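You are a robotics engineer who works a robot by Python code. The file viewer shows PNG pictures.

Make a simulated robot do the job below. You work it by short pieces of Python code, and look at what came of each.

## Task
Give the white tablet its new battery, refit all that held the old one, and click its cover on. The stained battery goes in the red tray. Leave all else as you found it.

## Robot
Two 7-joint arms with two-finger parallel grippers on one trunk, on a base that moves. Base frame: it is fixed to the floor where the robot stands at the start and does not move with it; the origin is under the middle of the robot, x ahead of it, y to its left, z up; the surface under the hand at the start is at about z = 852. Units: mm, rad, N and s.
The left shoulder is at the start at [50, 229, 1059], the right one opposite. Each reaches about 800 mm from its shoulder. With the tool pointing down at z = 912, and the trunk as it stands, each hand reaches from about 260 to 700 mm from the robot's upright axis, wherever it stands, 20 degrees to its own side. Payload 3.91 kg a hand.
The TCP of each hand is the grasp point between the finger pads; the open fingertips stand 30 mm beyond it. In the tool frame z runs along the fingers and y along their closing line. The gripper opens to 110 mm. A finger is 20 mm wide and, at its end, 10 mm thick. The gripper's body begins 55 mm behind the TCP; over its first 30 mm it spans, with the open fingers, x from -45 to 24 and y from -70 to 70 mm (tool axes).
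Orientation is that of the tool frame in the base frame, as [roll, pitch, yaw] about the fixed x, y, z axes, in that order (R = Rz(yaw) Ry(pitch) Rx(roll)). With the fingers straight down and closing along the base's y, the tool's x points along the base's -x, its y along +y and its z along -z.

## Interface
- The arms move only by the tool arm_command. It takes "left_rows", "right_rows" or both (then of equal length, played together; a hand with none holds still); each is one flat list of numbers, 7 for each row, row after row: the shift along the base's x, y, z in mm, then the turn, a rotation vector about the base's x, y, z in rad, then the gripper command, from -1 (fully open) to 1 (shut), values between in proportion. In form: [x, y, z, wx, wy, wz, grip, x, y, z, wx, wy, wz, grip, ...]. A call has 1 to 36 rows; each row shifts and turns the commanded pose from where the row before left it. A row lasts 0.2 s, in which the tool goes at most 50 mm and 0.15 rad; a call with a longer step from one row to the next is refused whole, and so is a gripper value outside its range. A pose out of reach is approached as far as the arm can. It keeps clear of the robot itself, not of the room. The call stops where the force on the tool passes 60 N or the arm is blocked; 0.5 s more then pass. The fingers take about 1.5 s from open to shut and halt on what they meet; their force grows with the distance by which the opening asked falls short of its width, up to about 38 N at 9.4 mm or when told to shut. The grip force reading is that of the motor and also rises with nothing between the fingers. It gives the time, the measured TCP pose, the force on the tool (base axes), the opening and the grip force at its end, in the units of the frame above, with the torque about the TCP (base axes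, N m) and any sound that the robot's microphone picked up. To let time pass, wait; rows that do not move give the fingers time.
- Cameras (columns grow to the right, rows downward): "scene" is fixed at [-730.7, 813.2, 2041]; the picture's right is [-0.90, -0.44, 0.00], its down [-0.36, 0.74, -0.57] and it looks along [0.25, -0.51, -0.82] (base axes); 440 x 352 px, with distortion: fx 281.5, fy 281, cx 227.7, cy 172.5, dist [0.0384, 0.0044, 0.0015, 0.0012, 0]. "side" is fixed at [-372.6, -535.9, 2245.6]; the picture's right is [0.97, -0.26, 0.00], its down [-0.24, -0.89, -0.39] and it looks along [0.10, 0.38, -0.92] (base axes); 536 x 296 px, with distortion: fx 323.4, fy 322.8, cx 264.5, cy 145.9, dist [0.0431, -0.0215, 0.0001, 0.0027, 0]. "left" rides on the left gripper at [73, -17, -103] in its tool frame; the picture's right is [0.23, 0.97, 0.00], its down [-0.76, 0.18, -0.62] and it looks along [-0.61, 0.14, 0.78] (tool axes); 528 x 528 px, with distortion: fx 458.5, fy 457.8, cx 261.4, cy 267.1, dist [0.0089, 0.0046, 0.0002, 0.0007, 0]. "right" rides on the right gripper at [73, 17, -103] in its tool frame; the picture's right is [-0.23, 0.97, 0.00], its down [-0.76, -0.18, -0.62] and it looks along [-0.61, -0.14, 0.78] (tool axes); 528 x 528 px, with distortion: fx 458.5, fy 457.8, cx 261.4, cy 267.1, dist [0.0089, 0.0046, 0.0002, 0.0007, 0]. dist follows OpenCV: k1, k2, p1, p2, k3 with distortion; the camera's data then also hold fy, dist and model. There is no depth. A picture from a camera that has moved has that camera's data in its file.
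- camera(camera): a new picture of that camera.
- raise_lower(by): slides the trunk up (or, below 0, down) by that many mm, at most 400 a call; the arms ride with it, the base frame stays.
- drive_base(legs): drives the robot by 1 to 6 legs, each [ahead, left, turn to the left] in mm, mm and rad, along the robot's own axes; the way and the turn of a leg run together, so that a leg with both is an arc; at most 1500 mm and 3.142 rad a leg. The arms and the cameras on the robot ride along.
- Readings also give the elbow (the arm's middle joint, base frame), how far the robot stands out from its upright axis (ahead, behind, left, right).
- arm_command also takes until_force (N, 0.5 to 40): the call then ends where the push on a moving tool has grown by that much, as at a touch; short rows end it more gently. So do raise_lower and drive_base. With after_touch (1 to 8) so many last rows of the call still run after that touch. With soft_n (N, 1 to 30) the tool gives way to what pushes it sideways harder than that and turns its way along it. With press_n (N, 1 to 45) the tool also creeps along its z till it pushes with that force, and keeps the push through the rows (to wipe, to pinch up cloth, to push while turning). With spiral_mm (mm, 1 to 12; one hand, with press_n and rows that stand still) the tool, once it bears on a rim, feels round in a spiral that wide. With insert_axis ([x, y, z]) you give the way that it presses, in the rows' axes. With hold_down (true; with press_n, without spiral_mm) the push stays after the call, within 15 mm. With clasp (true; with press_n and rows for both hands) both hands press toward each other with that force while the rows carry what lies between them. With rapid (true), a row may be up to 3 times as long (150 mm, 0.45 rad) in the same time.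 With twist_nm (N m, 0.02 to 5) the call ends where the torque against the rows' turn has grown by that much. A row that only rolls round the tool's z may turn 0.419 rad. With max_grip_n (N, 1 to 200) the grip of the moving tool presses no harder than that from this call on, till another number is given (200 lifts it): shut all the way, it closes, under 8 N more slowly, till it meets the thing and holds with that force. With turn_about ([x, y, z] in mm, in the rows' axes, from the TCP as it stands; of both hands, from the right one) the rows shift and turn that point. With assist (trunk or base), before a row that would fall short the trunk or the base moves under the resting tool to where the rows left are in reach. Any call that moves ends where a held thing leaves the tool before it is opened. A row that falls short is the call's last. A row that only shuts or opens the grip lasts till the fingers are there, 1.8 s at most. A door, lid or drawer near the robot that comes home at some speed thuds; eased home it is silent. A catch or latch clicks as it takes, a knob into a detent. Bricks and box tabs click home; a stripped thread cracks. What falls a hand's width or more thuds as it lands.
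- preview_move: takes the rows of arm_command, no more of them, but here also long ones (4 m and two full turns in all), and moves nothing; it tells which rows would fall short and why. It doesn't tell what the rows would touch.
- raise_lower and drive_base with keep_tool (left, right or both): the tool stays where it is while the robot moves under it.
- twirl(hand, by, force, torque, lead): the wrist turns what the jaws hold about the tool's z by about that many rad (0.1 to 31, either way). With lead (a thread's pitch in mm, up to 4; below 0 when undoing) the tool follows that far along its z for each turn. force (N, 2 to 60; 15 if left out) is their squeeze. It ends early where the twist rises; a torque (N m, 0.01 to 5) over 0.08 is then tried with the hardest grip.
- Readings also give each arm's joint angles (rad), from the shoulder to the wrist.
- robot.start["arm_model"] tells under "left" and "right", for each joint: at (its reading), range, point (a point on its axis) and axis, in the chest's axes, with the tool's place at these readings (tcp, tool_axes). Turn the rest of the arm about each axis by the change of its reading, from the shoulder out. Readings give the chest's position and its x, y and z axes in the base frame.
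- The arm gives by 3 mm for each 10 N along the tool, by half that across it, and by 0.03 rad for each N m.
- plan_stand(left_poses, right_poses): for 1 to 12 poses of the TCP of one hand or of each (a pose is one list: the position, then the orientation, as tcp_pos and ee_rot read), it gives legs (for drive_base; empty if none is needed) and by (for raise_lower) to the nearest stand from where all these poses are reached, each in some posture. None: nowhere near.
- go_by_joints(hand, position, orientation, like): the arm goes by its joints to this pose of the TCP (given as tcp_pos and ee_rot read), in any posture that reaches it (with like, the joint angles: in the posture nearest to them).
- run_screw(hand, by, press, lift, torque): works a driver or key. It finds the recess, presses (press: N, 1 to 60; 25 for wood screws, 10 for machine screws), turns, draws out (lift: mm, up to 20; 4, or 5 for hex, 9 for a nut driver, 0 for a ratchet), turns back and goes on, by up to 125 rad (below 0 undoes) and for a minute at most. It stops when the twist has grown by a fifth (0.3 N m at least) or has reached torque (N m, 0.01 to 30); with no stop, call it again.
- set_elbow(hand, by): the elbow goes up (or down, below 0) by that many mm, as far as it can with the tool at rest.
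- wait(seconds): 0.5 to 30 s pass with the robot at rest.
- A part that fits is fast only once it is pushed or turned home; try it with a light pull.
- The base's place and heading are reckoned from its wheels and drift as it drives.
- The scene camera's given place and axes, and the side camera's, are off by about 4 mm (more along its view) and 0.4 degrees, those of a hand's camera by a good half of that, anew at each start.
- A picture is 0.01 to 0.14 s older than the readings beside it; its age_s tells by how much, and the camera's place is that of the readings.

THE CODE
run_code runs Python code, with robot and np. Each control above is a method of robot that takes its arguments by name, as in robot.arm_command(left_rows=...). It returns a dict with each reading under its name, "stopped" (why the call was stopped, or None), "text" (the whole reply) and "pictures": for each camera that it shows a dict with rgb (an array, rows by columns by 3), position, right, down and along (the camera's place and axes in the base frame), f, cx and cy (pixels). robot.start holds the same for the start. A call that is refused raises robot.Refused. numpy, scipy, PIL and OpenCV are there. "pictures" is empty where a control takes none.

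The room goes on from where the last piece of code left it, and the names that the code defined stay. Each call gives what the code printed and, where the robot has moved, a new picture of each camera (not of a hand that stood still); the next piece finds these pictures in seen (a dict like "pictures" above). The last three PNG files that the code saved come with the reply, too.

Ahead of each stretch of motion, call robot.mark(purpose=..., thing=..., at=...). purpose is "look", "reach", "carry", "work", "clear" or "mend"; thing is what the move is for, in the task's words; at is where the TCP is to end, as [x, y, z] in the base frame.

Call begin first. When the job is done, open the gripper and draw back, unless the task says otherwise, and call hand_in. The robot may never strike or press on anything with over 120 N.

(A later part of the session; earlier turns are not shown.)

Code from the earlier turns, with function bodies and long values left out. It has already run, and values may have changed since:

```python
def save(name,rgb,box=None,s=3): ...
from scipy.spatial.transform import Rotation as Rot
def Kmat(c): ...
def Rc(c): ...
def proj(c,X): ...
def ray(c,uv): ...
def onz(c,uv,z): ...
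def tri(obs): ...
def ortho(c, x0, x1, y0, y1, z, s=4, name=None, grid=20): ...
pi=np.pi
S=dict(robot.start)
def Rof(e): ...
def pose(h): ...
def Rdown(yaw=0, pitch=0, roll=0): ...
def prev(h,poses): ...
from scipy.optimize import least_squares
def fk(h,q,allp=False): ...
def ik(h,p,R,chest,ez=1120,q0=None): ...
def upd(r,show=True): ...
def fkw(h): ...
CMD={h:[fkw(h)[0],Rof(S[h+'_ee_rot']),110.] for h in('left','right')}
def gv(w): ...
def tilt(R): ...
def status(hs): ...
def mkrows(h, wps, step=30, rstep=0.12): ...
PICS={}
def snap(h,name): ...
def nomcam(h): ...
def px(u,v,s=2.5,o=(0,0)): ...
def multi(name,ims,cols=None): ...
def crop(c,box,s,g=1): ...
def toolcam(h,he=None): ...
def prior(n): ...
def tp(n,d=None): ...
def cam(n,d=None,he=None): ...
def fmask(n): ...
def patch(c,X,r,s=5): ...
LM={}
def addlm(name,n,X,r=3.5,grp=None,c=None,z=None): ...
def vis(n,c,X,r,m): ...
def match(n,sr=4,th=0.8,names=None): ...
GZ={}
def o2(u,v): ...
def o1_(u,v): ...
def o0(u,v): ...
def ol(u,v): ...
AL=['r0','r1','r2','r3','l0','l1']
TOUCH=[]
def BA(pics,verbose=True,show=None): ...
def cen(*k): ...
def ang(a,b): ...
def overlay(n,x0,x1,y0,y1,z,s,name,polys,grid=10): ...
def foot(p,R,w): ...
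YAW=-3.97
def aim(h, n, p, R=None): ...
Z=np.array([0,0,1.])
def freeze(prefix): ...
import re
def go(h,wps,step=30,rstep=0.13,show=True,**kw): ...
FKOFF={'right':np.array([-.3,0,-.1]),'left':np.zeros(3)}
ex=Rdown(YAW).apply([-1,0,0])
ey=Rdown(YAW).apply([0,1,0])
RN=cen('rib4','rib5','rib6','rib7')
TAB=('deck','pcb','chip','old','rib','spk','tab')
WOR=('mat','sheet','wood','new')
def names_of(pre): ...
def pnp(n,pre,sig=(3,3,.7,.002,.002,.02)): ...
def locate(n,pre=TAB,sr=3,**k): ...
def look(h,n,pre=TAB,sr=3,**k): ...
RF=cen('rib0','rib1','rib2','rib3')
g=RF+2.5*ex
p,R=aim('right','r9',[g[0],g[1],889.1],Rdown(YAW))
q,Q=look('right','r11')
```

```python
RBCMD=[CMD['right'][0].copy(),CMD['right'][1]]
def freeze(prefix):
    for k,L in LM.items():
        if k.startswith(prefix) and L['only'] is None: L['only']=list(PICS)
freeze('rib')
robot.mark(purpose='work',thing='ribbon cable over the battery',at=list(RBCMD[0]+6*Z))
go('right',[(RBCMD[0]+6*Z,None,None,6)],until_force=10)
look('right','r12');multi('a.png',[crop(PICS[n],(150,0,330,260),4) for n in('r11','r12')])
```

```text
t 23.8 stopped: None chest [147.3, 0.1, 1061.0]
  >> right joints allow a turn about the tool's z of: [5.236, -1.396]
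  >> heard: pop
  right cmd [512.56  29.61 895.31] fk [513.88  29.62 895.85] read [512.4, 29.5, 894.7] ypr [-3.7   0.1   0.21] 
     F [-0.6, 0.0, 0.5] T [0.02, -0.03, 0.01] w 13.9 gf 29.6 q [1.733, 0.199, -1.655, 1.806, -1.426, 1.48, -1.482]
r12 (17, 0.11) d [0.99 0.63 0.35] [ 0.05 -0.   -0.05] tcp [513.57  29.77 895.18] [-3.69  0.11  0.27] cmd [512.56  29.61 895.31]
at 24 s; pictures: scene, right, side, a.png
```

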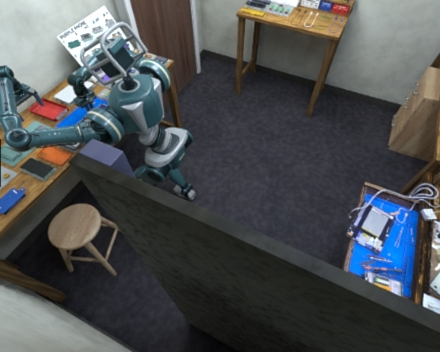

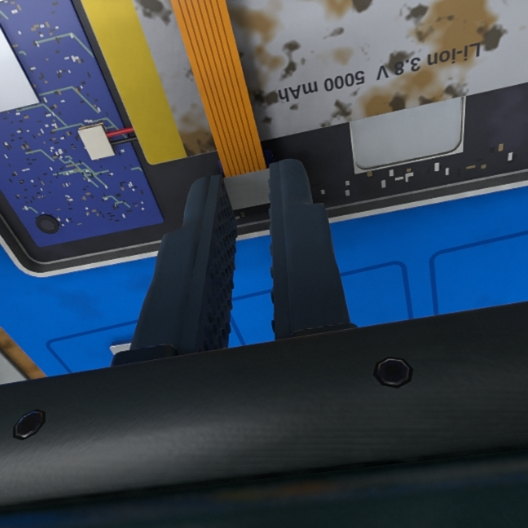

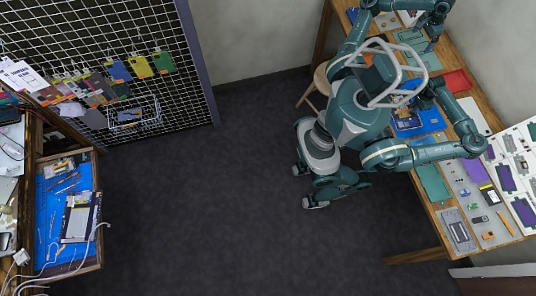

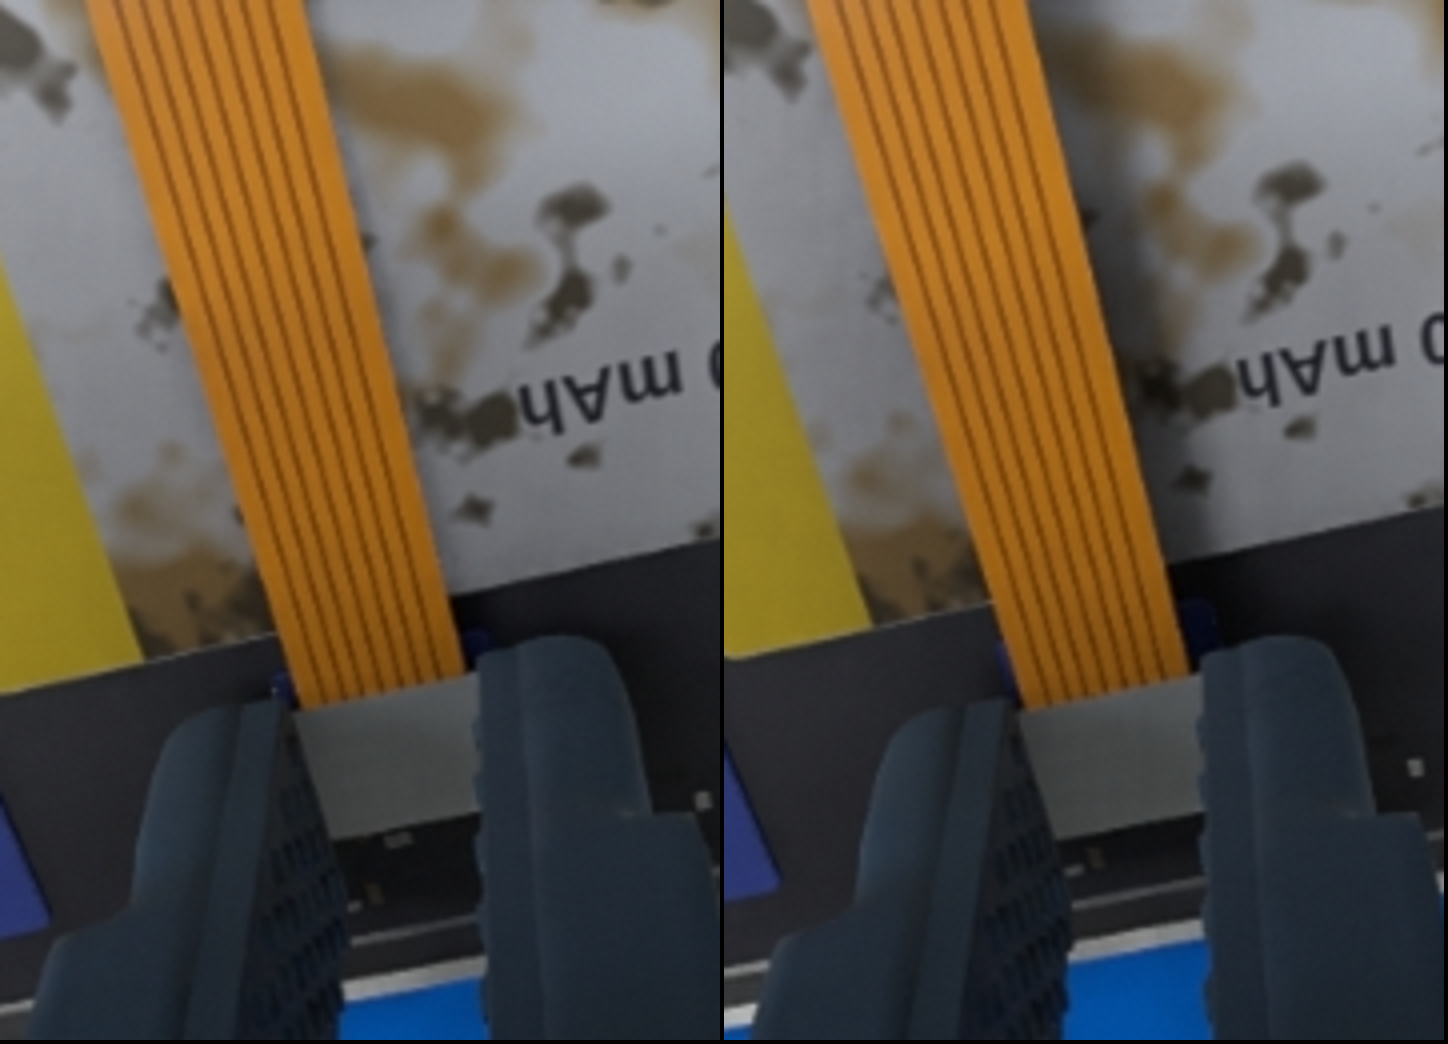

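```python
def ribedges(n):
    a=np.asarray(PICS[n]['rgb']).astype(float);o=(a[...,0]-a[...,2])/(a[...,0]+a[...,2]+20);out=[]
    for v in (4,50,100,150):
        uc=200+v*43/150;row=o[v-2:v+3].mean(0);u0=int(uc);hi=np.median(row[u0-12:u0+12]);e=[]
        for s in(-1,1):
            u=u0
            while row[u]>hi*.65: u+=s
            e.append(u-s*(hi*.65-row[u])/(row[u-s]-row[u]))
        out.append((round(np.mean(e),1),round(e[1]-e[0],1)))
    return np.array(out).tolist()
print(ribedges('r11'),ribedges('r12'))
from scipy.interpolate import CubicSpline,PchipInterpolator
def curve(h,pts,R=None,w=None,n=None,v=32,rs=.13,r0=0,r1=1):
    # a smooth path through pts, eased at both ends; the turn is spread over the part r0..r1 of it
    p,Q,w0=CMD[h];A=np.array([p]+[np.array(a,float) for a in pts]);s=np.r_[0,np.cumsum(np.linalg.norm(np.diff(A,axis=0),axis=1))]
    R=R if R is not None else Q;rv=(R*Q.inv()).as_rotvec();f=PchipInterpolator(s/s[-1],A)
    n=n or max(2,int(np.ceil(s[-1]/v)),int(np.ceil(np.linalg.norm(rv)/rs/(r1-r0))))
    out=[]
    for i in range(1,n+1):
        t=i/n;u=t-0.45*np.sin(2*pi*t)/(2*pi)
        out.append((f(u),Rot.from_rotvec(rv*np.clip((t-r0)/(r1-r0),0,1))*Q,w,1))
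    return out
def go2(wl,wr,show=True,**kw):
    rl,el=mkrows('left',wl);rr,er=mkrows('right',wr)
    while len(rl)<len(rr): rl+=[0.]*6+[rl[-1]]
    while len(rr)<len(rl): rr+=[0.]*6+[rr[-1]]
    r=upd(robot.arm_command(left_rows=rl,right_rows=rr,**kw),False)
    for h,e in(('left',el),('right',er)):
        CMD[h]=[fkw(h)[0]+FKOFF[h],e[1],e[2]] if (r['stopped'] or 'press_n' in kw) else e
    if show: status(['left','right'])
    return r
def pv(h,wps): return robot.preview_move(**{h+'_rows':mkrows(h,wps)[0]})['text']
print(LM['spk0']['X'],LM['spk0']['obs'].keys())
wr=curve('right',[[512,25,925],[490,-120,965],[460,-360,975]],n=15)
wl=curve('left',[[520,200,1020],[482,137,945]],Rdown(YAW-90),56,n=15)
print(pv('right',wr),pv('left',wl))
robot.mark(purpose='reach',thing='speaker over the battery',at=[478,135,891])
go2(wl,wr)
snap('right','r13');print(ribedges('r13'))
look('left','l2',sr=5);save('a.png',PICS['l2']['rgb'],(0,0,528,400),2.5)
ortho(cam('l2'),400,560,10,190,861,7,'b.png');
```

```text
[[199.2, 53.0], [211.9, 49.7], [226.0, 47.2], [239.3, 46.6]] [[199.2, 53.8], [211.8, 50.6], [226.1, 48.2], [239.6, 45.6]]
[468.75 134.58 867.  ] dict_keys(['r2'])
every row is in reach every row is in reach
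t 27.4 stopped: None chest [148.8, 0.4, 1058.5]
  >> left joints allow a turn about the tool's z of: [2.793, -3.665]
  >> right joints allow a turn about the tool's z of: [5.236, -0.524]
  left cmd [482. 137. 945.] fk [484.22 136.22 944.8 ] read [481.3, 136.0, 944.3] ypr [-94.34   0.17  -0.22] 
     F [-0.1, 0.0, -0.4] T [-0.02, -0.03, 0.01] w 55.7 gf 0.1 q [1.785, 0.771, -1.52, 2.21, 1.815, -1.637, -0.197]
  right cmd [ 460. -360.  975.] fk [ 462.67 -359.53  974.09] read [459.9, -361.7, 974.4] ypr [-3.7   0.22  0.22] 
     F [-0.6, 0.6, -0.2] T [-0.02, -0.03, 0.03] w 13.9 gf 29.6 q [1.848, 1.503, -1.464, 2.196, -1.319, 1.866, -2.346]
[[198.5, 53.0], [211.4, 49.3], [225.3, 46.0], [239.2, 42.5]]
l2 (20, 0.11) d [0.36 0.3  0.92] [-0.14 -0.04  0.28] tcp [482.48 136.18 945.25] [-94.05   0.08  -0.24] cmd [482. 137. 945.]
at 27 s; pictures: scene, right, left, side, a.png, b.png
```

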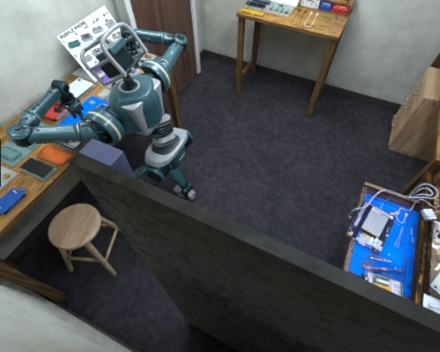

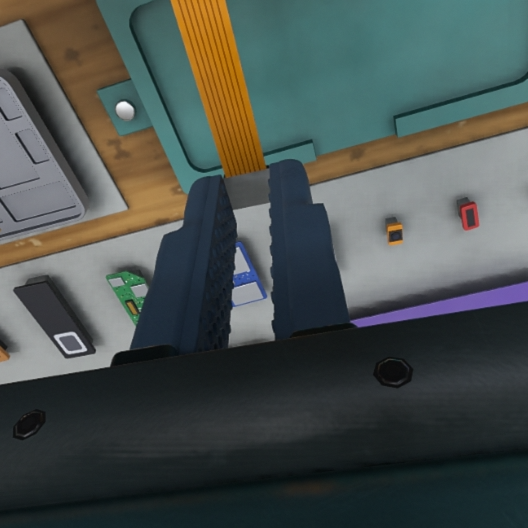

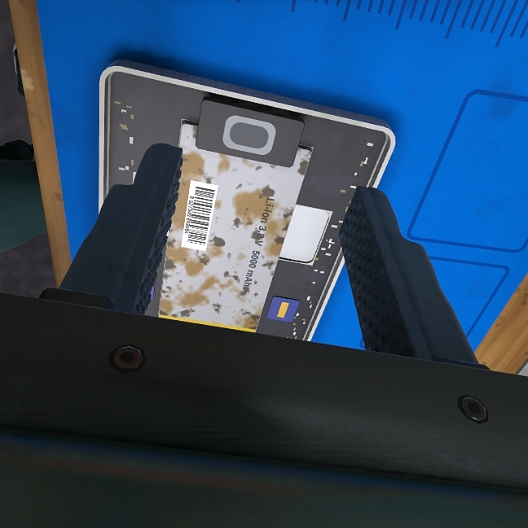

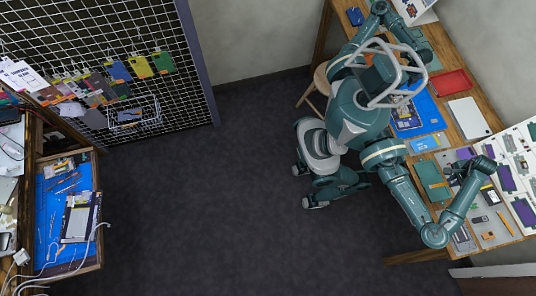

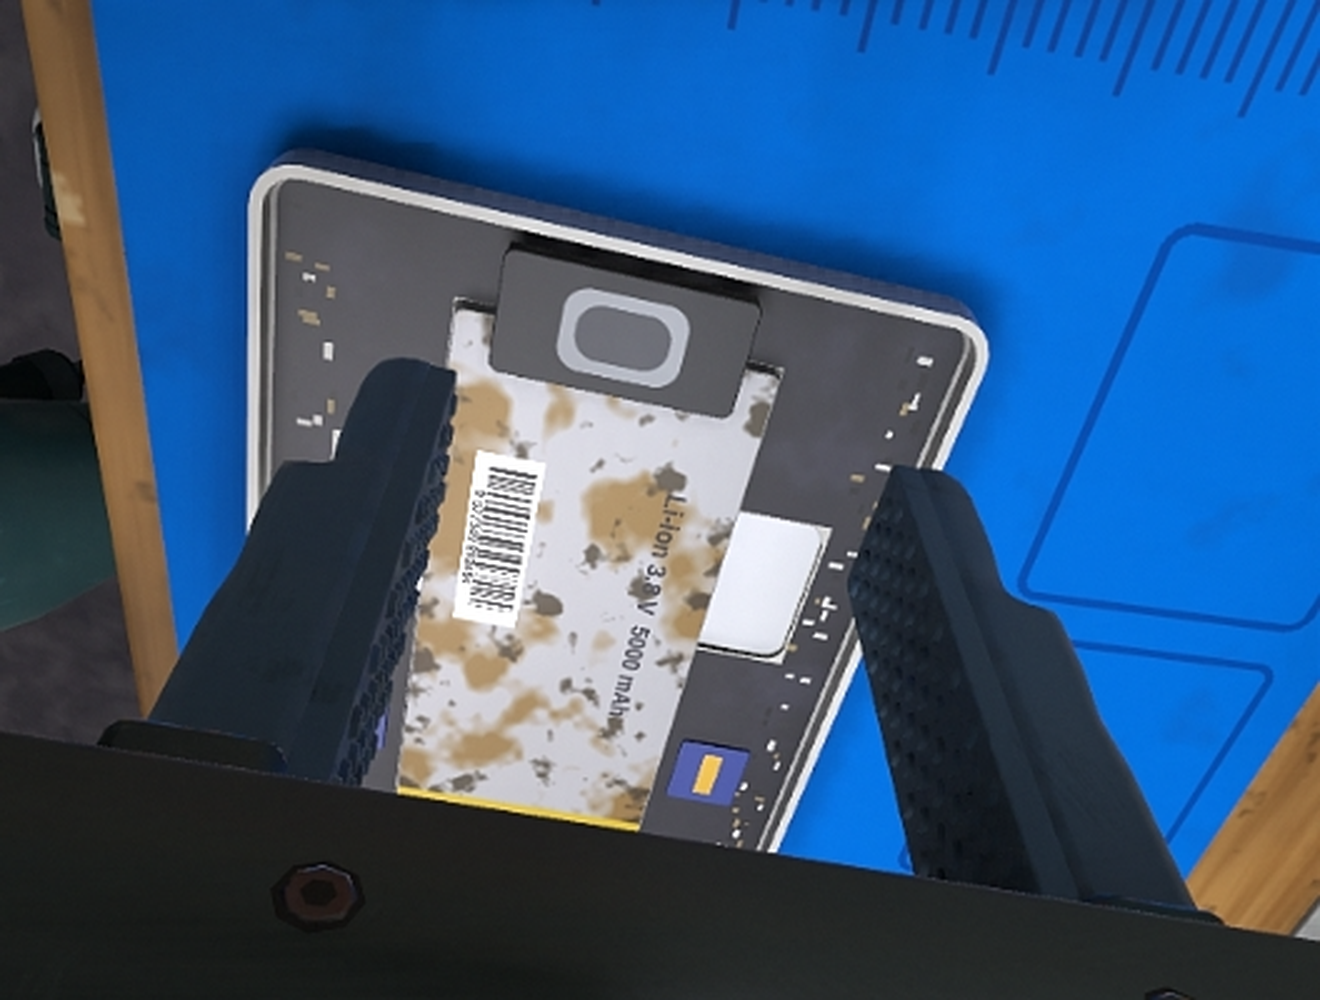

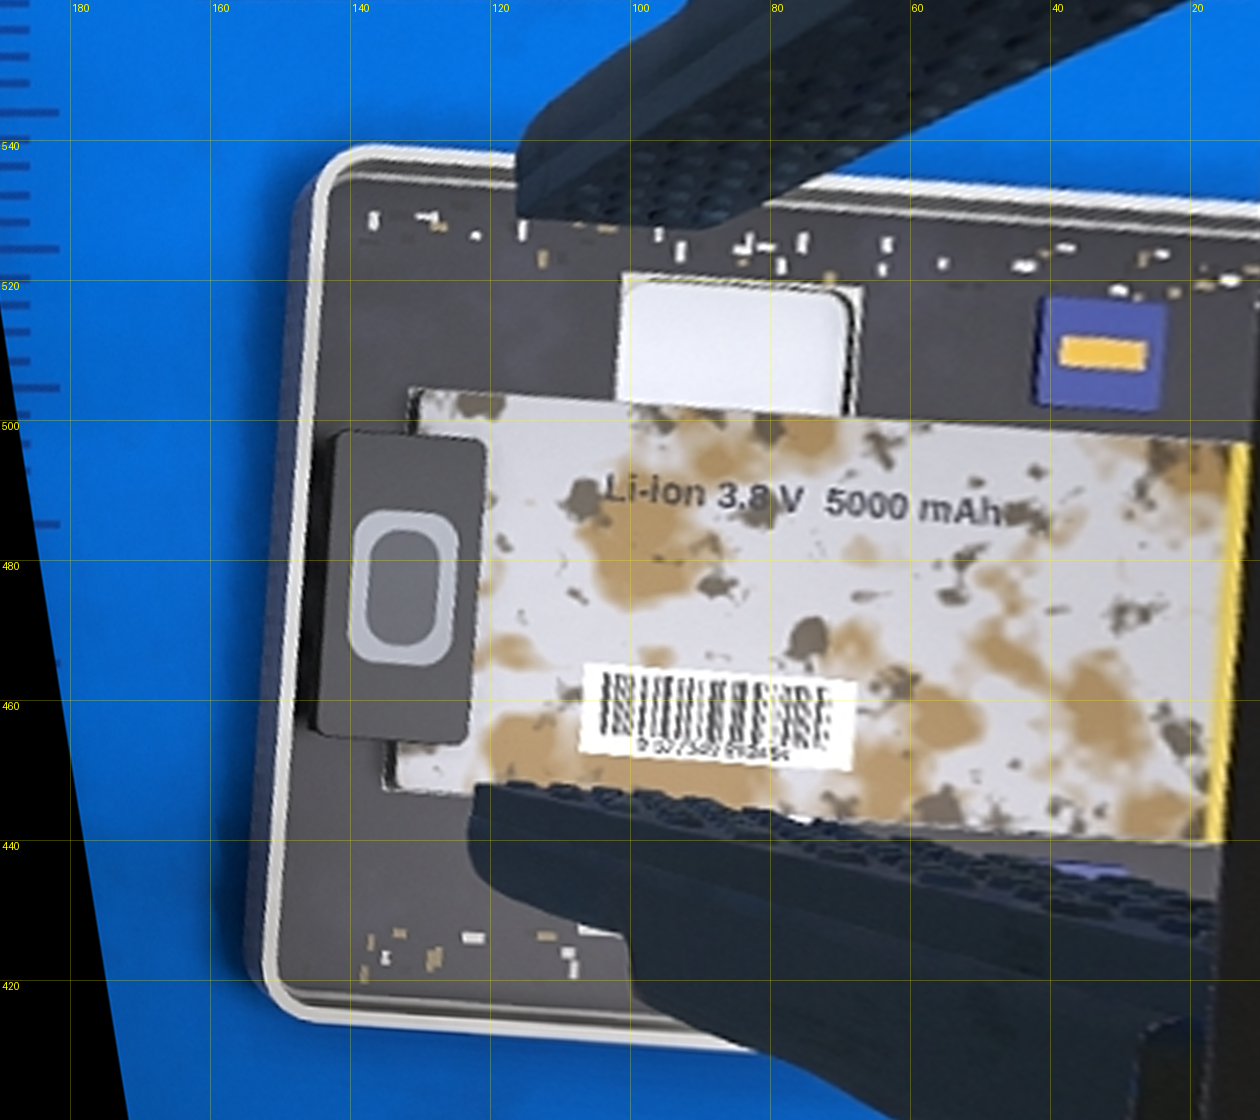

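```python
del LM['spk0']
c=cam('l2')
def ol(u,v): return [560-v/7,190-u/7,861]
for i,(u,v,r) in enumerate([(402,588,9),(372,645,3.5),(425,648,3.5),(380,530,3.5),(435,533,3.5)]): addlm(f'spk{i}','l2',ol(u,v),r,'spk',c,862)
for i,(u,v) in enumerate([(373,220),(432,220),(476,235),(543,258),(680,251)]): addlm(f'deckm{i}','l2',ol(u,v),2.5,'deck',c,857.2)
for i,(u,v) in enumerate([(338,165),(284,1000)]): addlm(f'tabrim{i}','l2',ol(u,v),4.5,'rim',c,862)
for i,(u,v) in enumerate([(1178,245),(1140,838)]): addlm(f'tabrim{i+2}','r2',o2(u,v),4.5,'rim',PICS['r2'],862)
for i,(u,v) in enumerate([(584,498),(715,585),(482,404),(505,650)]): addlm(f'oldm{i}','l2',ol(u,v),3,'old',c,860.2)
new=[k for k in LM if k.startswith(('spk','deckm','tabrim','oldm'))]
AL.append('l2')
for it in range(2):
    for n in AL: match(n,3,.7,new)
    BA(AL,it==1,show=['l2','l0'])
for k in new: print(k,LM[k]['X'],{n:np.round(proj(cam(n),LM[k]['X'])-u,1).tolist() for n,u in LM[k]['obs'].items()})
print([onz(toolcam('left'),px(u,v),30) for u,v in((456,371),(891,464),(847,582))])
multi('a.png',[crop(PICS['l2'],(130,130,210,210),8,.55),crop(PICS['l2'],(325,170,405,250),8,.55),crop(PICS['l2'],(90,50,170,130),8,1),crop(PICS['l2'],(330,100,410,180),8,1)],2)
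```

```text
cost 84.8 it 1 {'chip': 859.75, 'deck': 857.11, 'mat': 853.23, 'new': 867.62, 'old': 860.19, 'pcb': 858.39, 'rib': 861.33, 'sheet': 853.66, 'shield': 861.86, 'wood': 851.45, 'rim': 862.41, 'spk': 861.93}
left [ 0.94 -1.87 -1.93] [-0.11 -0.07  0.03] -0.0014
right [-0.19  2.74  0.71] [-0.09 -0.03 -0.12] 0.0032
l2 31 med 0.06 d [0.5  0.03 0.68] [-0.01 -0.02  0.06] tcp [482.62 135.9  945.01] [-94.27   0.09  -0.12] cmd [482. 137. 945.]
l0 13 med 0.08 d [-0.11  0.16  0.1 ] [0.01 0.01 0.02] tcp [ 435.38  275.37 1073.04] [ 0.03  0.01 -0.03]
spk0 [476.07 132.95 861.93] {'l2': [0.0, -0.0], 'l0': [-0.0, -0.0]}
spk1 [467.97 137.19 861.92] {'l2': [-0.0, 0.1], 'r2': [0.0, -0.0], 'l0': [0.0, 0.0]}
spk2 [467.54 129.74 861.93] {'l2': [0.0, -0.1], 'r2': [-0.0, 0.0], 'l0': [-0.1, -0.1]}
spk3 [484.31 136.02 861.93] {'l2': [-0.0, 0.1], 'l0': [0.1, 0.0]}
spk4 [483.89 128.28 861.93] {'l2': [0.1, -0.1], 'l0': [-0.1, -0.1]}
deckm0 [529.89 135.05 857.11] {'l2': [-0.0, 0.0]}
deckm1 [529.87 126.45 857.11] {'l2': [-0.0, 0.0]}
deckm2 [527.65 120.01 857.1 ] {'l2': [-0.1, 0.1], 'l0': [0.1, 0.1]}
deckm3 [524.27 110.29 857.11] {'l2': [-0.0, -0.0], 'l0': [0.0, 0.1]}
deckm4 [525.27  90.3  857.1 ] {'l2': [0.0, 0.1], 'r2': [0.0, -0.0]}
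tabrim0 [536.03 142.09 862.41] {'l2': [-0.0, 0.0]}
tabrim1 [417.69 149.98 862.41] {'l2': [0.0, 0.0]}
tabrim2 [521.82 -59.73 862.41] {'r2': [0.0, -0.0], 'r0': [-0.0, 0.0]}
tabrim3 [404.1  -52.48 862.41] {'r2': [-0.0, -0.1], 'r0': [0.0, 0.1]}
oldm0 [488.98 106.1  860.19] {'l2': [-0.0, 0.0]}
oldm1 [476.49  87.33 860.19] {'l2': [0.0, 0.0], 'r2': [0.0, -0.1]}
oldm2 [502.5  120.68 860.19] {'l2': [0.0, 0.0], 'l0': [0.0, -0.0]}
oldm3 [467.21 117.46 860.19] {'l2': [0.0, 0.0], 'l0': [0.0, -0.0]}
[array([  9.64, -29.11,  30.  ]), array([ 9.59, 28.41, 30.  ]), array([-9.62, 28.97, 30.  ])]
at 27 s; pictures: a.png
```

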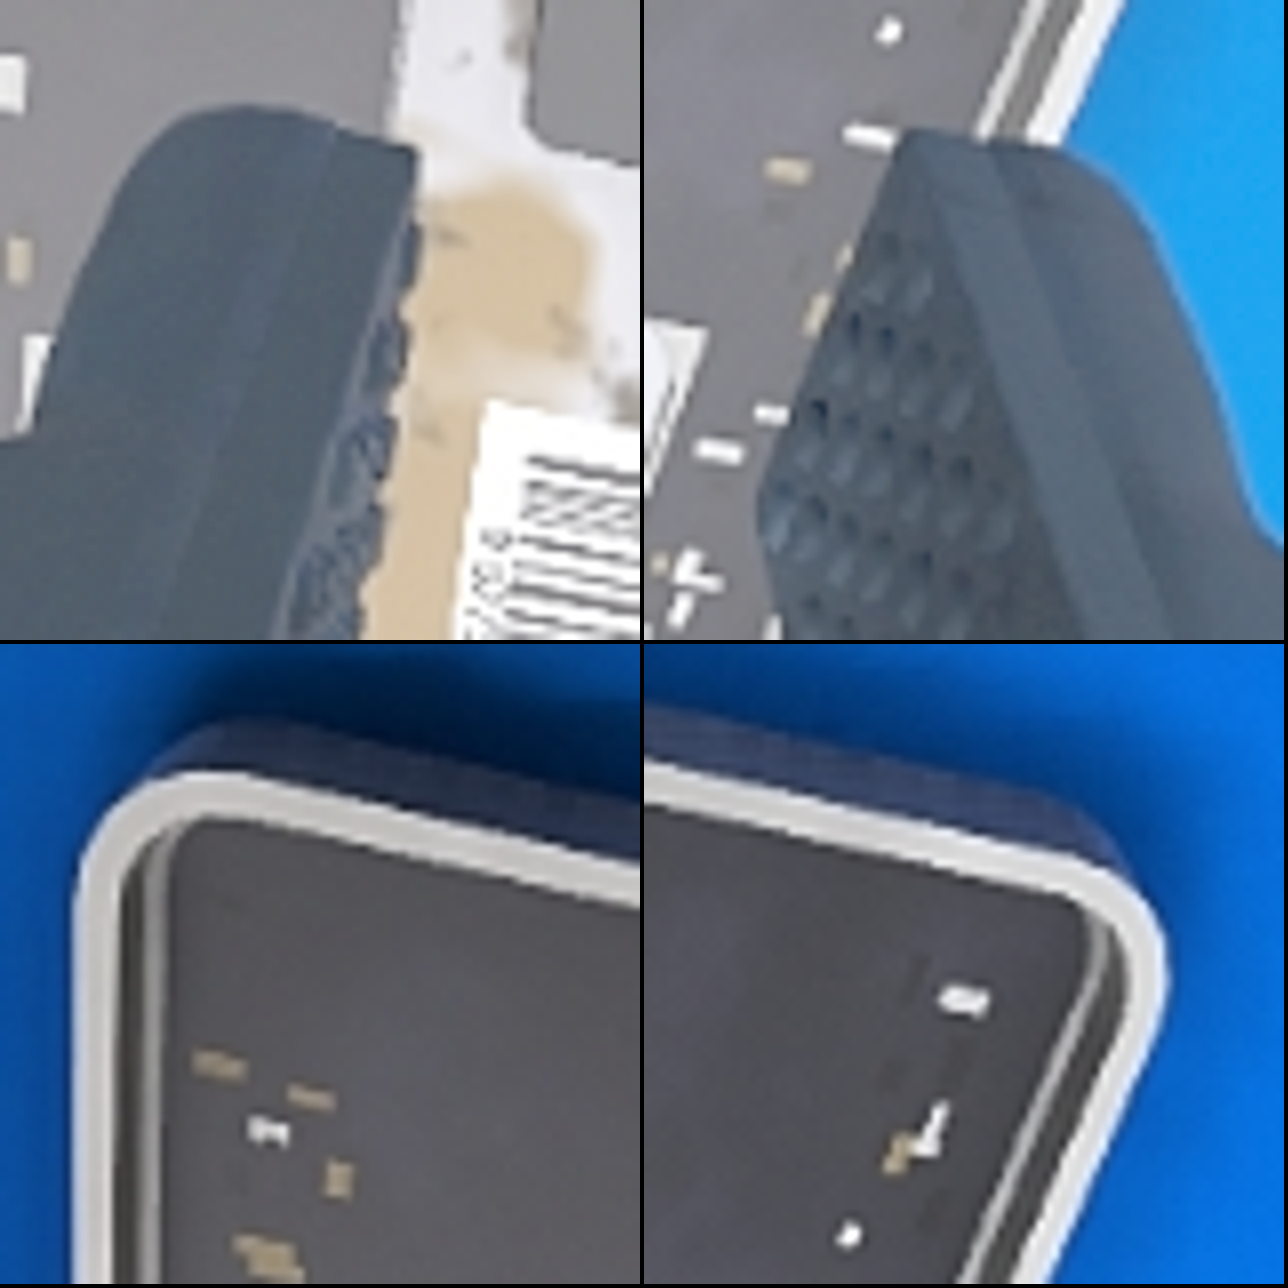

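```python
SP=cen('spk0')
p,R=aim('left','l2',[SP[0],SP[1]-.3,897],Rdown(YAW-90))
go('left',curve('left',[p],R,51,n=3))
q,Q=look('left','l3');print(Q.inv().apply(SP-q))
p,R=aim('left','l3',[SP[0],SP[1]-.3,892],Rdown(YAW-90))
go('left',[(p,R,None,1),(p-4.2*Z,R,None,6)],until_force=2.5)
q,Q=look('left','l4');print(Q.inv().apply(SP-q))
save('a.png',PICS['l4']['rgb'],(130,80,400,280),4.5)
```

```text
t 28.3 stopped: None chest [148.8, 0.3, 1058.5]
  >> left joints allow a turn about the tool's z of: [2.793, -3.142]
  left cmd [475.45 133.75 896.99] fk [477.62 134.02 897.11] read [475.1, 133.6, 897.4] ypr [-93.71   0.27  -0.04] 
     F [0.2, 0.3, -0.2] T [0.01, 0.01, 0.0] w 51.0 gf 0.1 q [1.689, 0.773, -1.588, 2.26, 1.681, -1.567, -0.152]
l3 (17, 0.09) d [ 0.39 -0.79  1.13] [-0.06 -0.05 -0.11] tcp [475.95 133.16 897.71] [-93.87   0.14  -0.04] cmd [475.45 133.75 896.99]
[-0.17  0.22 35.78]
t 30.3 stopped: stopped in row 7 (left hand): the force on the tool changed by as much as was asked; the commanded pose now lies on the row's line, as far along as the tool got chest [146.0, 0.5, 1059.6]
  >> left joints allow a turn about the tool's z of: [2.793, -3.142]
  >> stopped in row 7 (left hand): the force on the tool changed by as much as was asked; the commanded pose now lies on the row's line, as far along as the tool got
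  left cmd [475.57 133.25 888.68] fk [475.71 133.29 888.68] read [476.7, 131.1, 888.8] ypr [-93.77  -0.33   0.21] 
     F [-0.1, 0.2, -0.3] T [-0.03, -0.01, -0.01] w 51.0 gf 0.1 q [1.679, 0.768, -1.613, 2.264, 1.646, -1.548, -0.143]
l4 (13, 0.13) d [0.16 0.46 1.46] [-0.05  0.   -0.06] tcp [476.37 132.11 889.22] [-93.86  -0.29   0.18] cmd [475.57 133.25 888.68]
[ 0.73 -0.49 27.29]
at 30 s; pictures: scene, left, side, a.png
```

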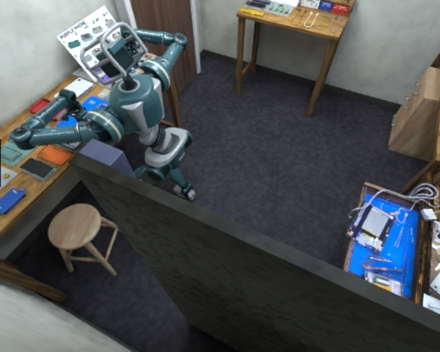

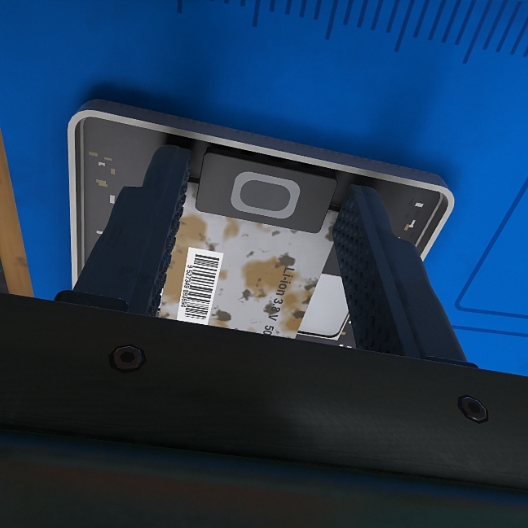

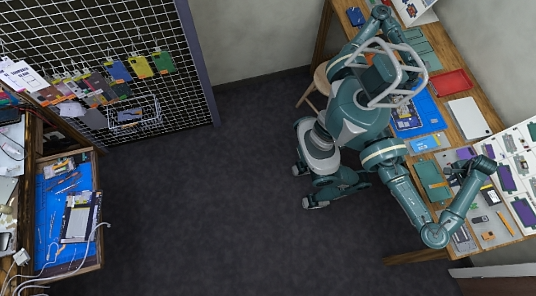

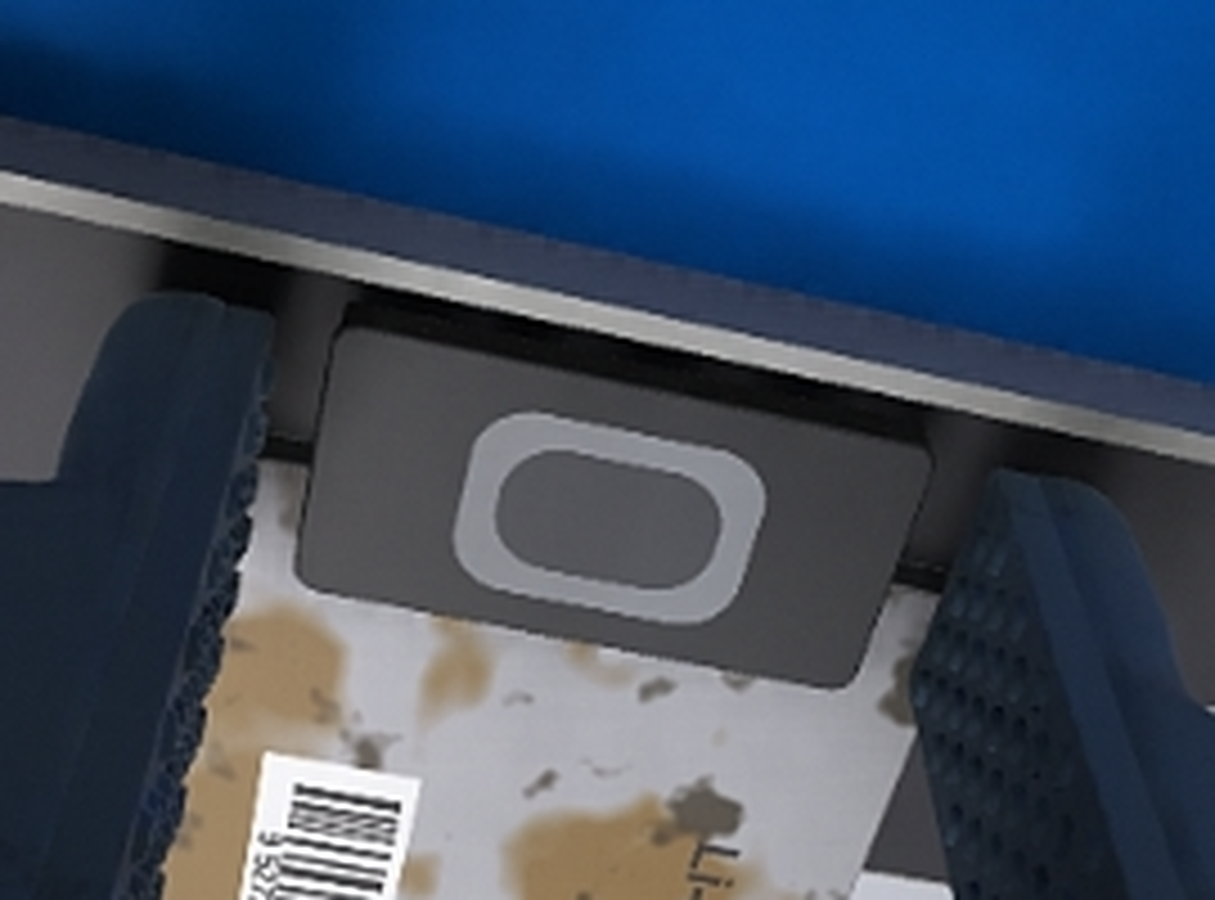

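```python
go('left',[(CMD['left'][0]+np.array([-.4,0,.15]),None,None,1),(None,None,0,1)],max_grip_n=20)
q,Q=look('left','l5');print(Q.inv().apply(SP-q))
SPCMD=[CMD['left'][0].copy(),CMD['left'][1]]
freeze('spk')
if 40<S['left_grip_width']<46:
    robot.mark(purpose='work',thing='speaker over the battery',at=list(SPCMD[0]+7*Z))
    go('left',[(SPCMD[0]+7*Z,None,None,6)],until_force=10)
    look('left','l6');multi('a.png',[crop(PICS[n],(130,100,400,260),4) for n in('l5','l6')],1)
```

```text
t 31.1 stopped: None chest [146.0, 0.5, 1059.6]
  >> left joints allow a turn about the tool's z of: [2.793, -3.142]
  left cmd [475.17 133.25 888.83] fk [475.21 132.74 888.63] read [476.6, 131.1, 888.9] ypr [-93.77  -0.33   0.21] 
     F [-1.0, 0.7, 0.2] T [0.01, -0.02, -0.03] w 42.7 gf 16.8 q [1.679, 0.766, -1.613, 2.265, 1.646, -1.548, -0.143]
l5 (15, 0.11) d [0.12 0.45 1.45] [-0.07  0.01 -0.07] tcp [476.28 132.1  889.26] [-93.88  -0.28   0.17] cmd [475.17 133.25 888.83]
[ 0.74 -0.39 27.33]
t 32.4 stopped: stopped in row 5 (left hand): the held thing left the tool; the commanded pose is now the measured one chest [146.0, 0.5, 1059.6]
  >> left joints allow a turn about the tool's z of: [2.793, -3.142]
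  >> stopped in row 5 (left hand): the held thing left the tool; the commanded pose is now the measured one
  left cmd [475.17 133.25 894.05] fk [475.07 132.67 894.05] read [475.6, 132.0, 895.3] ypr [-94.    -0.39   0.2 ] 
     F [-0.3, 0.0, -0.2] T [0.0, -0.03, -0.03] w 28.0 gf 0.0 q [1.688, 0.766, -1.602, 2.264, 1.662, -1.557, -0.143]
l6 (13, 0.09) d [-0.73 -0.39  0.72] [-0.04  0.01  0.14] tcp [475.77 131.92 894.83] [-93.77  -0.35   0.11] cmd [475.17 133.25 894.05]
at 32 s; pictures: scene, left, side, a.png
```

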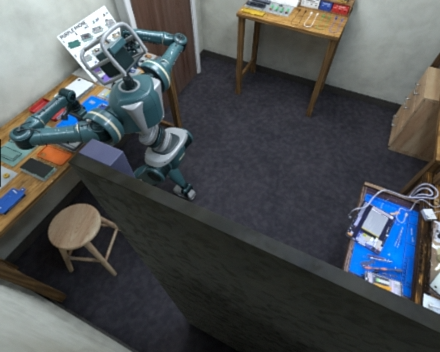

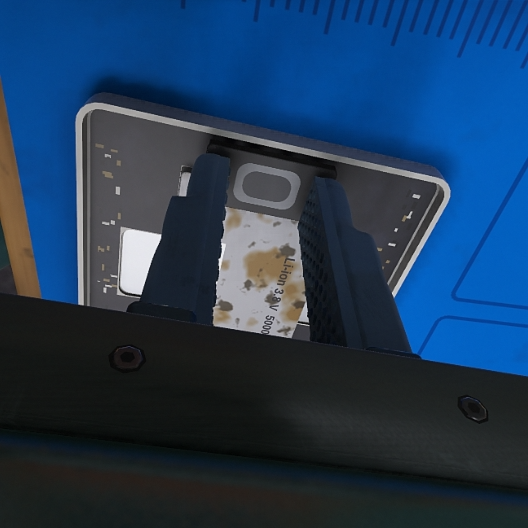

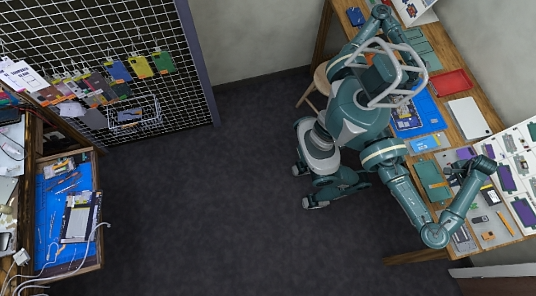

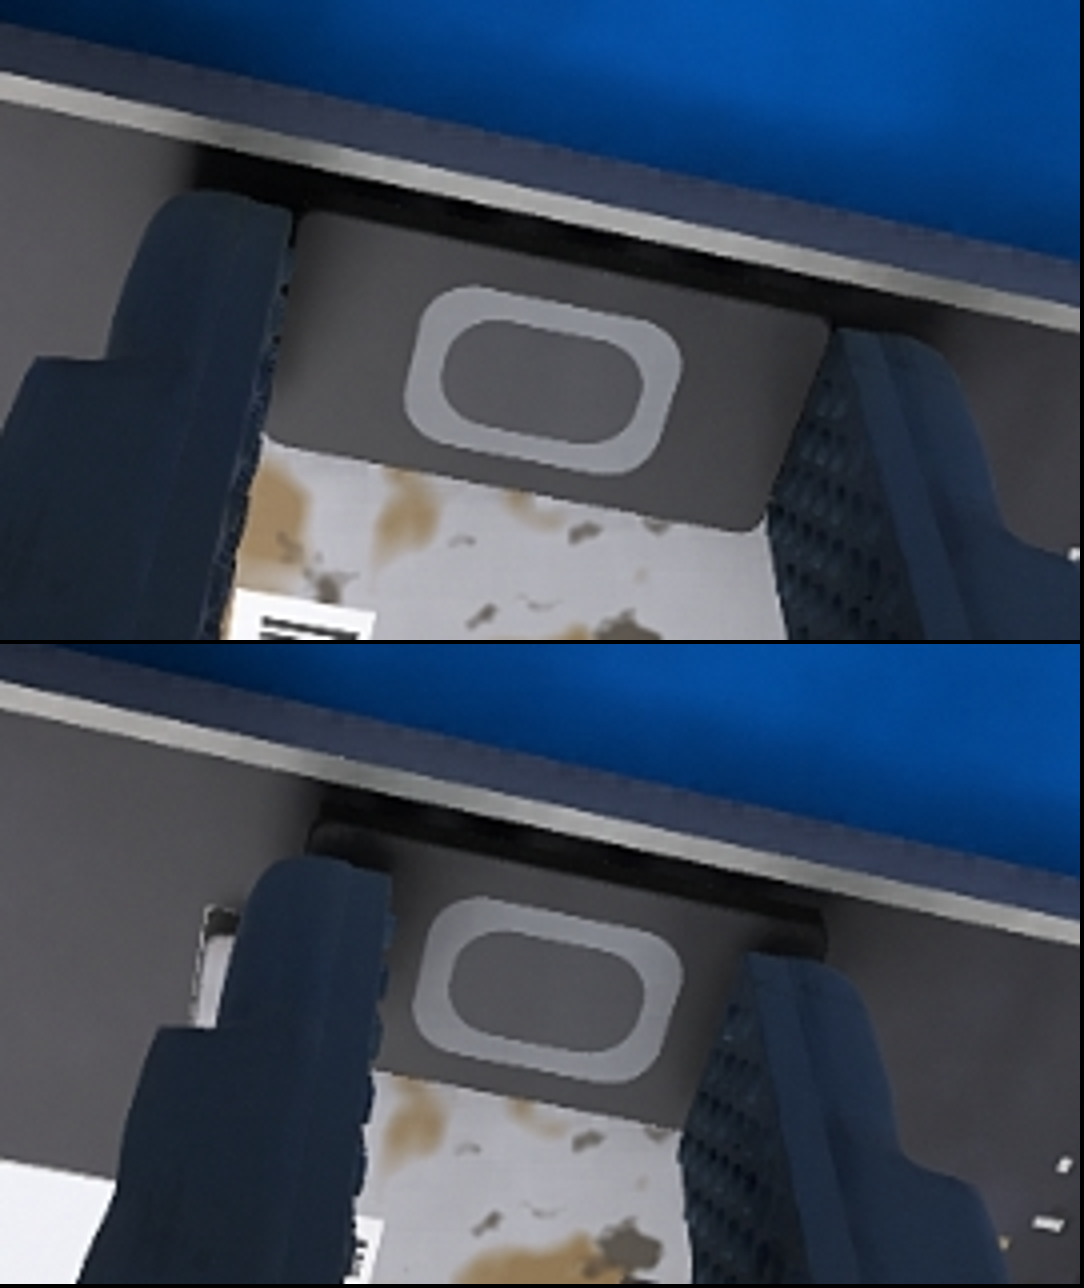

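```python
TOUCH.append(('l4','old',0.0))
for n in('l3','l4'): AL.append(n)
BA(AL,show=['l2','l3','l4']);locate('l6');SP=cen('spk0');print(SP)
RS=Rot.from_rotvec(-np.radians(18)*ex)*Rdown(YAW-90)
corner=SP+8.6*ey;corner[2]=GZ['deck']
gS=corner-RS.apply([10,0,30]);print(gS)
p,R=aim('left','l6',gS+9*Z,RS)
robot.mark(purpose='mend',thing='speaker over the battery',at=list(gS))
go('left',[(p+3*Z,R,53,3),(p,R,53,1)],max_grip_n=200)
q,Q=look('left','l7');print(q-gS,Q.inv().apply(SP-q))
save('a.png',PICS['l7']['rgb'],(0,0,528,400),2.5)
```

```text
cost 104.9 it 4 {'chip': 859.05, 'deck': 856.36, 'mat': 852.53, 'new': 867.01, 'old': 859.42, 'pcb': 857.71, 'rib': 860.59, 'sheet': 853.02, 'shield': 861.15, 'wood': 850.83, 'rim': 861.69, 'spk': 861.24}
left [ 0.82 -1.95 -1.72] [-0.15 -0.05  0.03] -0.0015
right [-0.1   2.76  0.69] [-0.07 -0.04 -0.14] 0.0034
l2 35 med 0.06 d [0.4  0.27 0.62] [ 0.03 -0.01  0.1 ] tcp [482.52 136.15 944.95] [-94.23   0.11  -0.08] cmd [482. 137. 945.]
l3 17 med 0.04 d [ 0.27 -0.49  0.98] [-0.01 -0.06 -0.06] tcp [475.83 133.46 897.56] [-93.81   0.13   0.01] cmd [475.45 133.75 896.99]
l4 13 med 0.04 d [0.06 0.8  1.37] [-0.01  0.03 -0.02] tcp [476.27 132.45 889.12] [-93.82  -0.26   0.23] cmd [475.57 133.25 888.68]
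l6 (13, 0.07) d [-0.83 -0.07  0.52] [-0.03  0.02  0.19] tcp [475.67 132.24 894.64] [-93.73  -0.34   0.13] cmd [475.17 133.25 894.05]
[476.02 133.02 861.24]
[476.59 141.36 887.99]
t 33.8 stopped: None chest [146.0, 0.5, 1059.6]
  >> left joints allow a turn about the tool's z of: [2.618, -3.316]
  left cmd [476.1  142.37 896.39] fk [475.67 142.14 896.2 ] read [476.6, 141.7, 896.9] ypr [-94.02   1.28 -18.06] 
     F [1.3, 0.8, -0.9] T [-0.03, -0.01, 0.02] w 53.2 gf 0.0 q [1.574, 1.019, -1.508, 2.3, 1.73, -1.321, -0.372]
l7 (28, 0.07) d [-0.57  0.14  1.16] [-0.08 -0.01  0.09] tcp [476.12 141.47 897.53] [-93.87   1.19 -18.18] cmd [476.1  142.37 896.39]
[-0.47  0.11  9.55] [ 3.34  0.44 37.11]
at 34 s; pictures: scene, left, side, a.png
```

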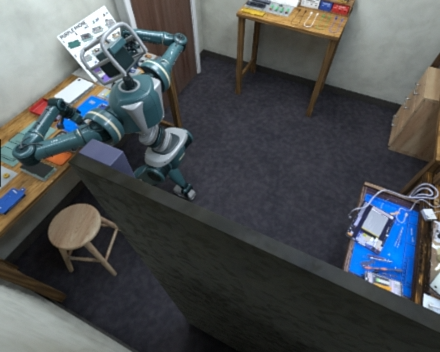

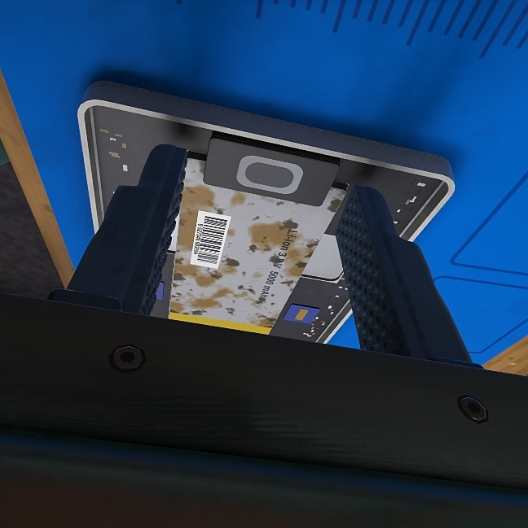

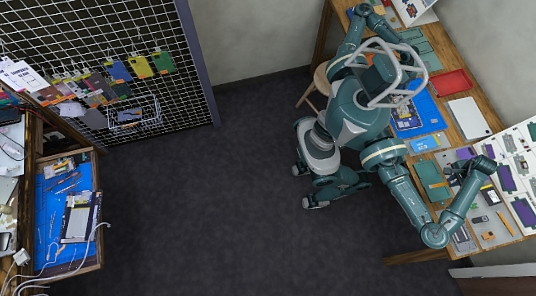

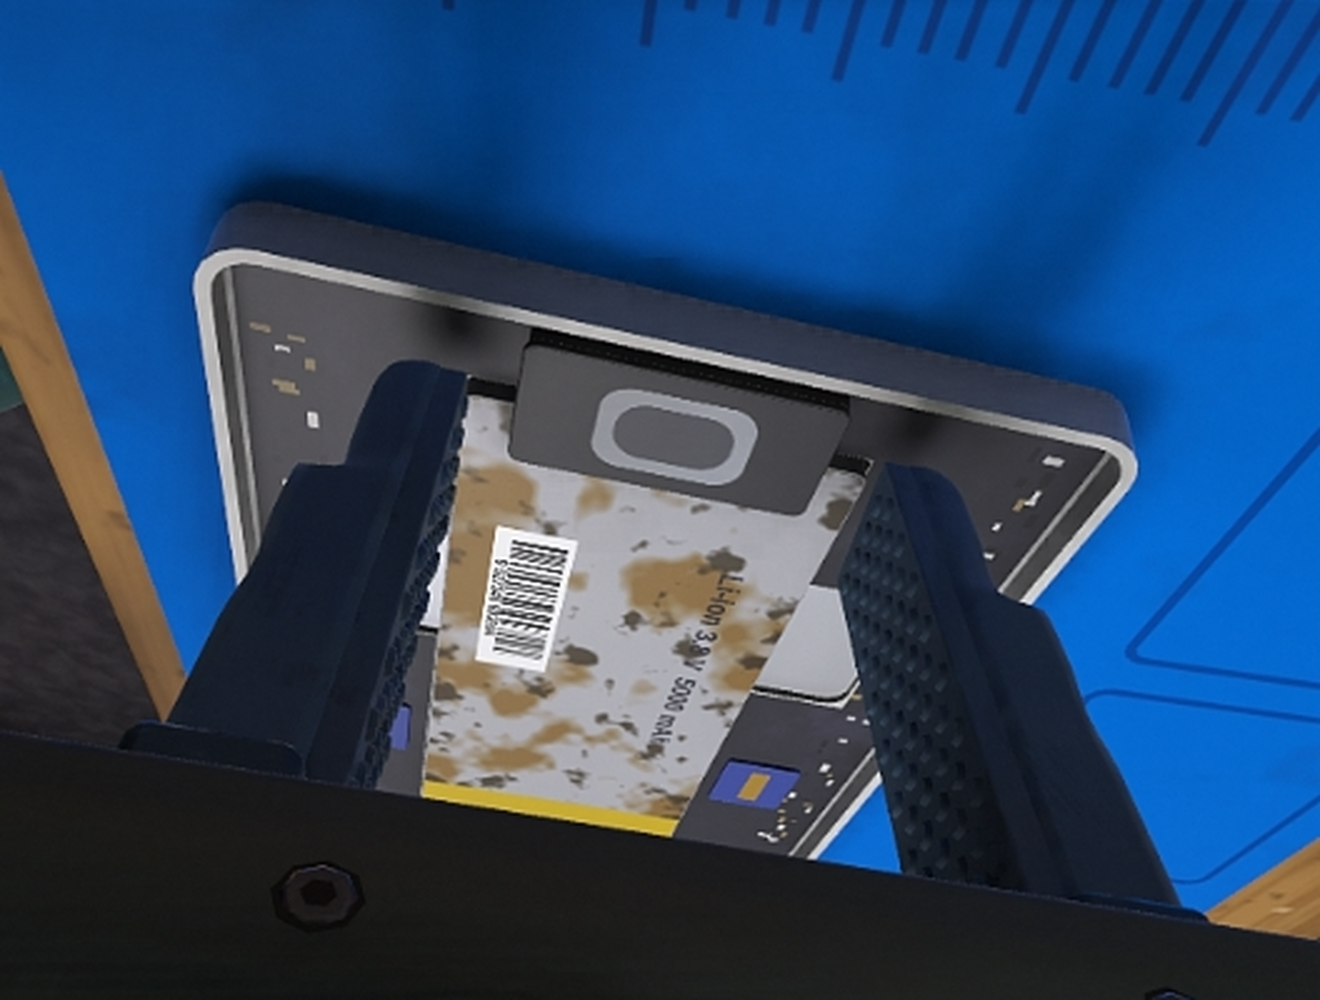

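```python
p,R=aim('left','l7',gS,RS)
go('left',[(p+2*Z,R,None,2),(p-2*Z,R,None,6)],until_force=2.5)
q,Q=look('left','l8');print(q-gS,Q.inv().apply(SP-q))
if abs((q-gS)[2])<1.2:
    e=Q.inv().apply(SP-q)[1]
    go('left',[(CMD['left'][0]+Q.apply([0,e,0])+.1*Z,None,None,1),(None,None,0,1)],max_grip_n=28)
    q,Q=look('left','l9');print(q-gS,Q.inv().apply(SP-q))
    SPCMD=[CMD['left'][0].copy(),CMD['left'][1]]
    if 40<S['left_grip_width']<46:
        robot.mark(purpose='work',thing='speaker over the battery',at=list(SPCMD[0]+7*Z))
        go('left',[(SPCMD[0]+7*Z,None,None,6)],until_force=12)
        look('left','l10');multi('a.png',[crop(PICS[n],(130,100,400,260),4) for n in('l9','l10')],1)
```

```text
t 35.8 stopped: stopped in row 7 (left hand): the force on the tool changed by as much as was asked; the commanded pose now lies on the row's line, as far along as the tool got chest [146.0, 0.5, 1059.6]
  >> left joints allow a turn about the tool's z of: [2.618, -3.316]
  >> stopped in row 7 (left hand): the force on the tool changed by as much as was asked; the commanded pose now lies on the row's line, as far along as the tool got
  left cmd [476.57 142.26 886.66] fk [476.47 142.1  886.66] read [478.6, 140.7, 887.0] ypr [-93.92   1.45 -17.59] 
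     F [0.0, 0.0, 0.2] T [0.02, 0.02, 0.0] w 53.2 gf 0.0 q [1.555, 1.011, -1.522, 2.295, 1.703, -1.316, -0.372]
l8 (18, 0.06) d [-1.07  0.35  1.26] [-0.09  0.    0.14] tcp [477.42 141.1  887.77] [-93.77   1.41 -17.72] cmd [476.57 142.26 886.66]
[ 0.82 -0.26 -0.22] [ 0.33 -0.74 27.75]
t 37.1 stopped: None chest [146.0, 0.5, 1059.6]
  >> left joints allow a turn about the tool's z of: [2.618, -3.316]
  left cmd [475.83 142.31 886.77] fk [476.09 141.62 886.74] read [477.6, 140.8, 887.3] ypr [-93.81   1.42 -17.59] 
     F [-0.2, 0.5, 0.0] T [0.0, 0.05, 0.02] w 43.2 gf 23.2 q [1.555, 1.011, -1.522, 2.297, 1.702, -1.314, -0.368]
l9 (17, 0.04) d [-0.93  0.03  0.42] [-0.04  0.01  0.02] tcp [476.97 140.69 887.88] [-93.82   1.42 -17.68] cmd [475.83 142.31 886.77]
[ 0.38 -0.67 -0.1 ] [ 0.76 -0.32 27.73]
t 38.7 stopped: None chest [146.0, 0.5, 1059.6]
  >> left joints allow a turn about the tool's z of: [2.618, -3.316]
  >> heard: pop
  left cmd [475.83 142.31 893.77] fk [475.99 141.74 894.32] read [477.2, 140.6, 896.0] ypr [-93.81   1.42 -17.59] 
     F [0.1, -0.2, 0.0] T [0.02, 0.04, 0.0] w 43.2 gf 21.7 q [1.569, 1.011, -1.508, 2.297, 1.723, -1.328, -0.365]
l10 (19, 0.07) d [-0.09 -0.31  0.93] [-0.05 -0.03 -0.02] tcp [476.8  140.71 895.33] [-93.84   1.41 -17.69] cmd [475.83 142.31 893.77]
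at 39 s; pictures: scene, left, side, a.png
```

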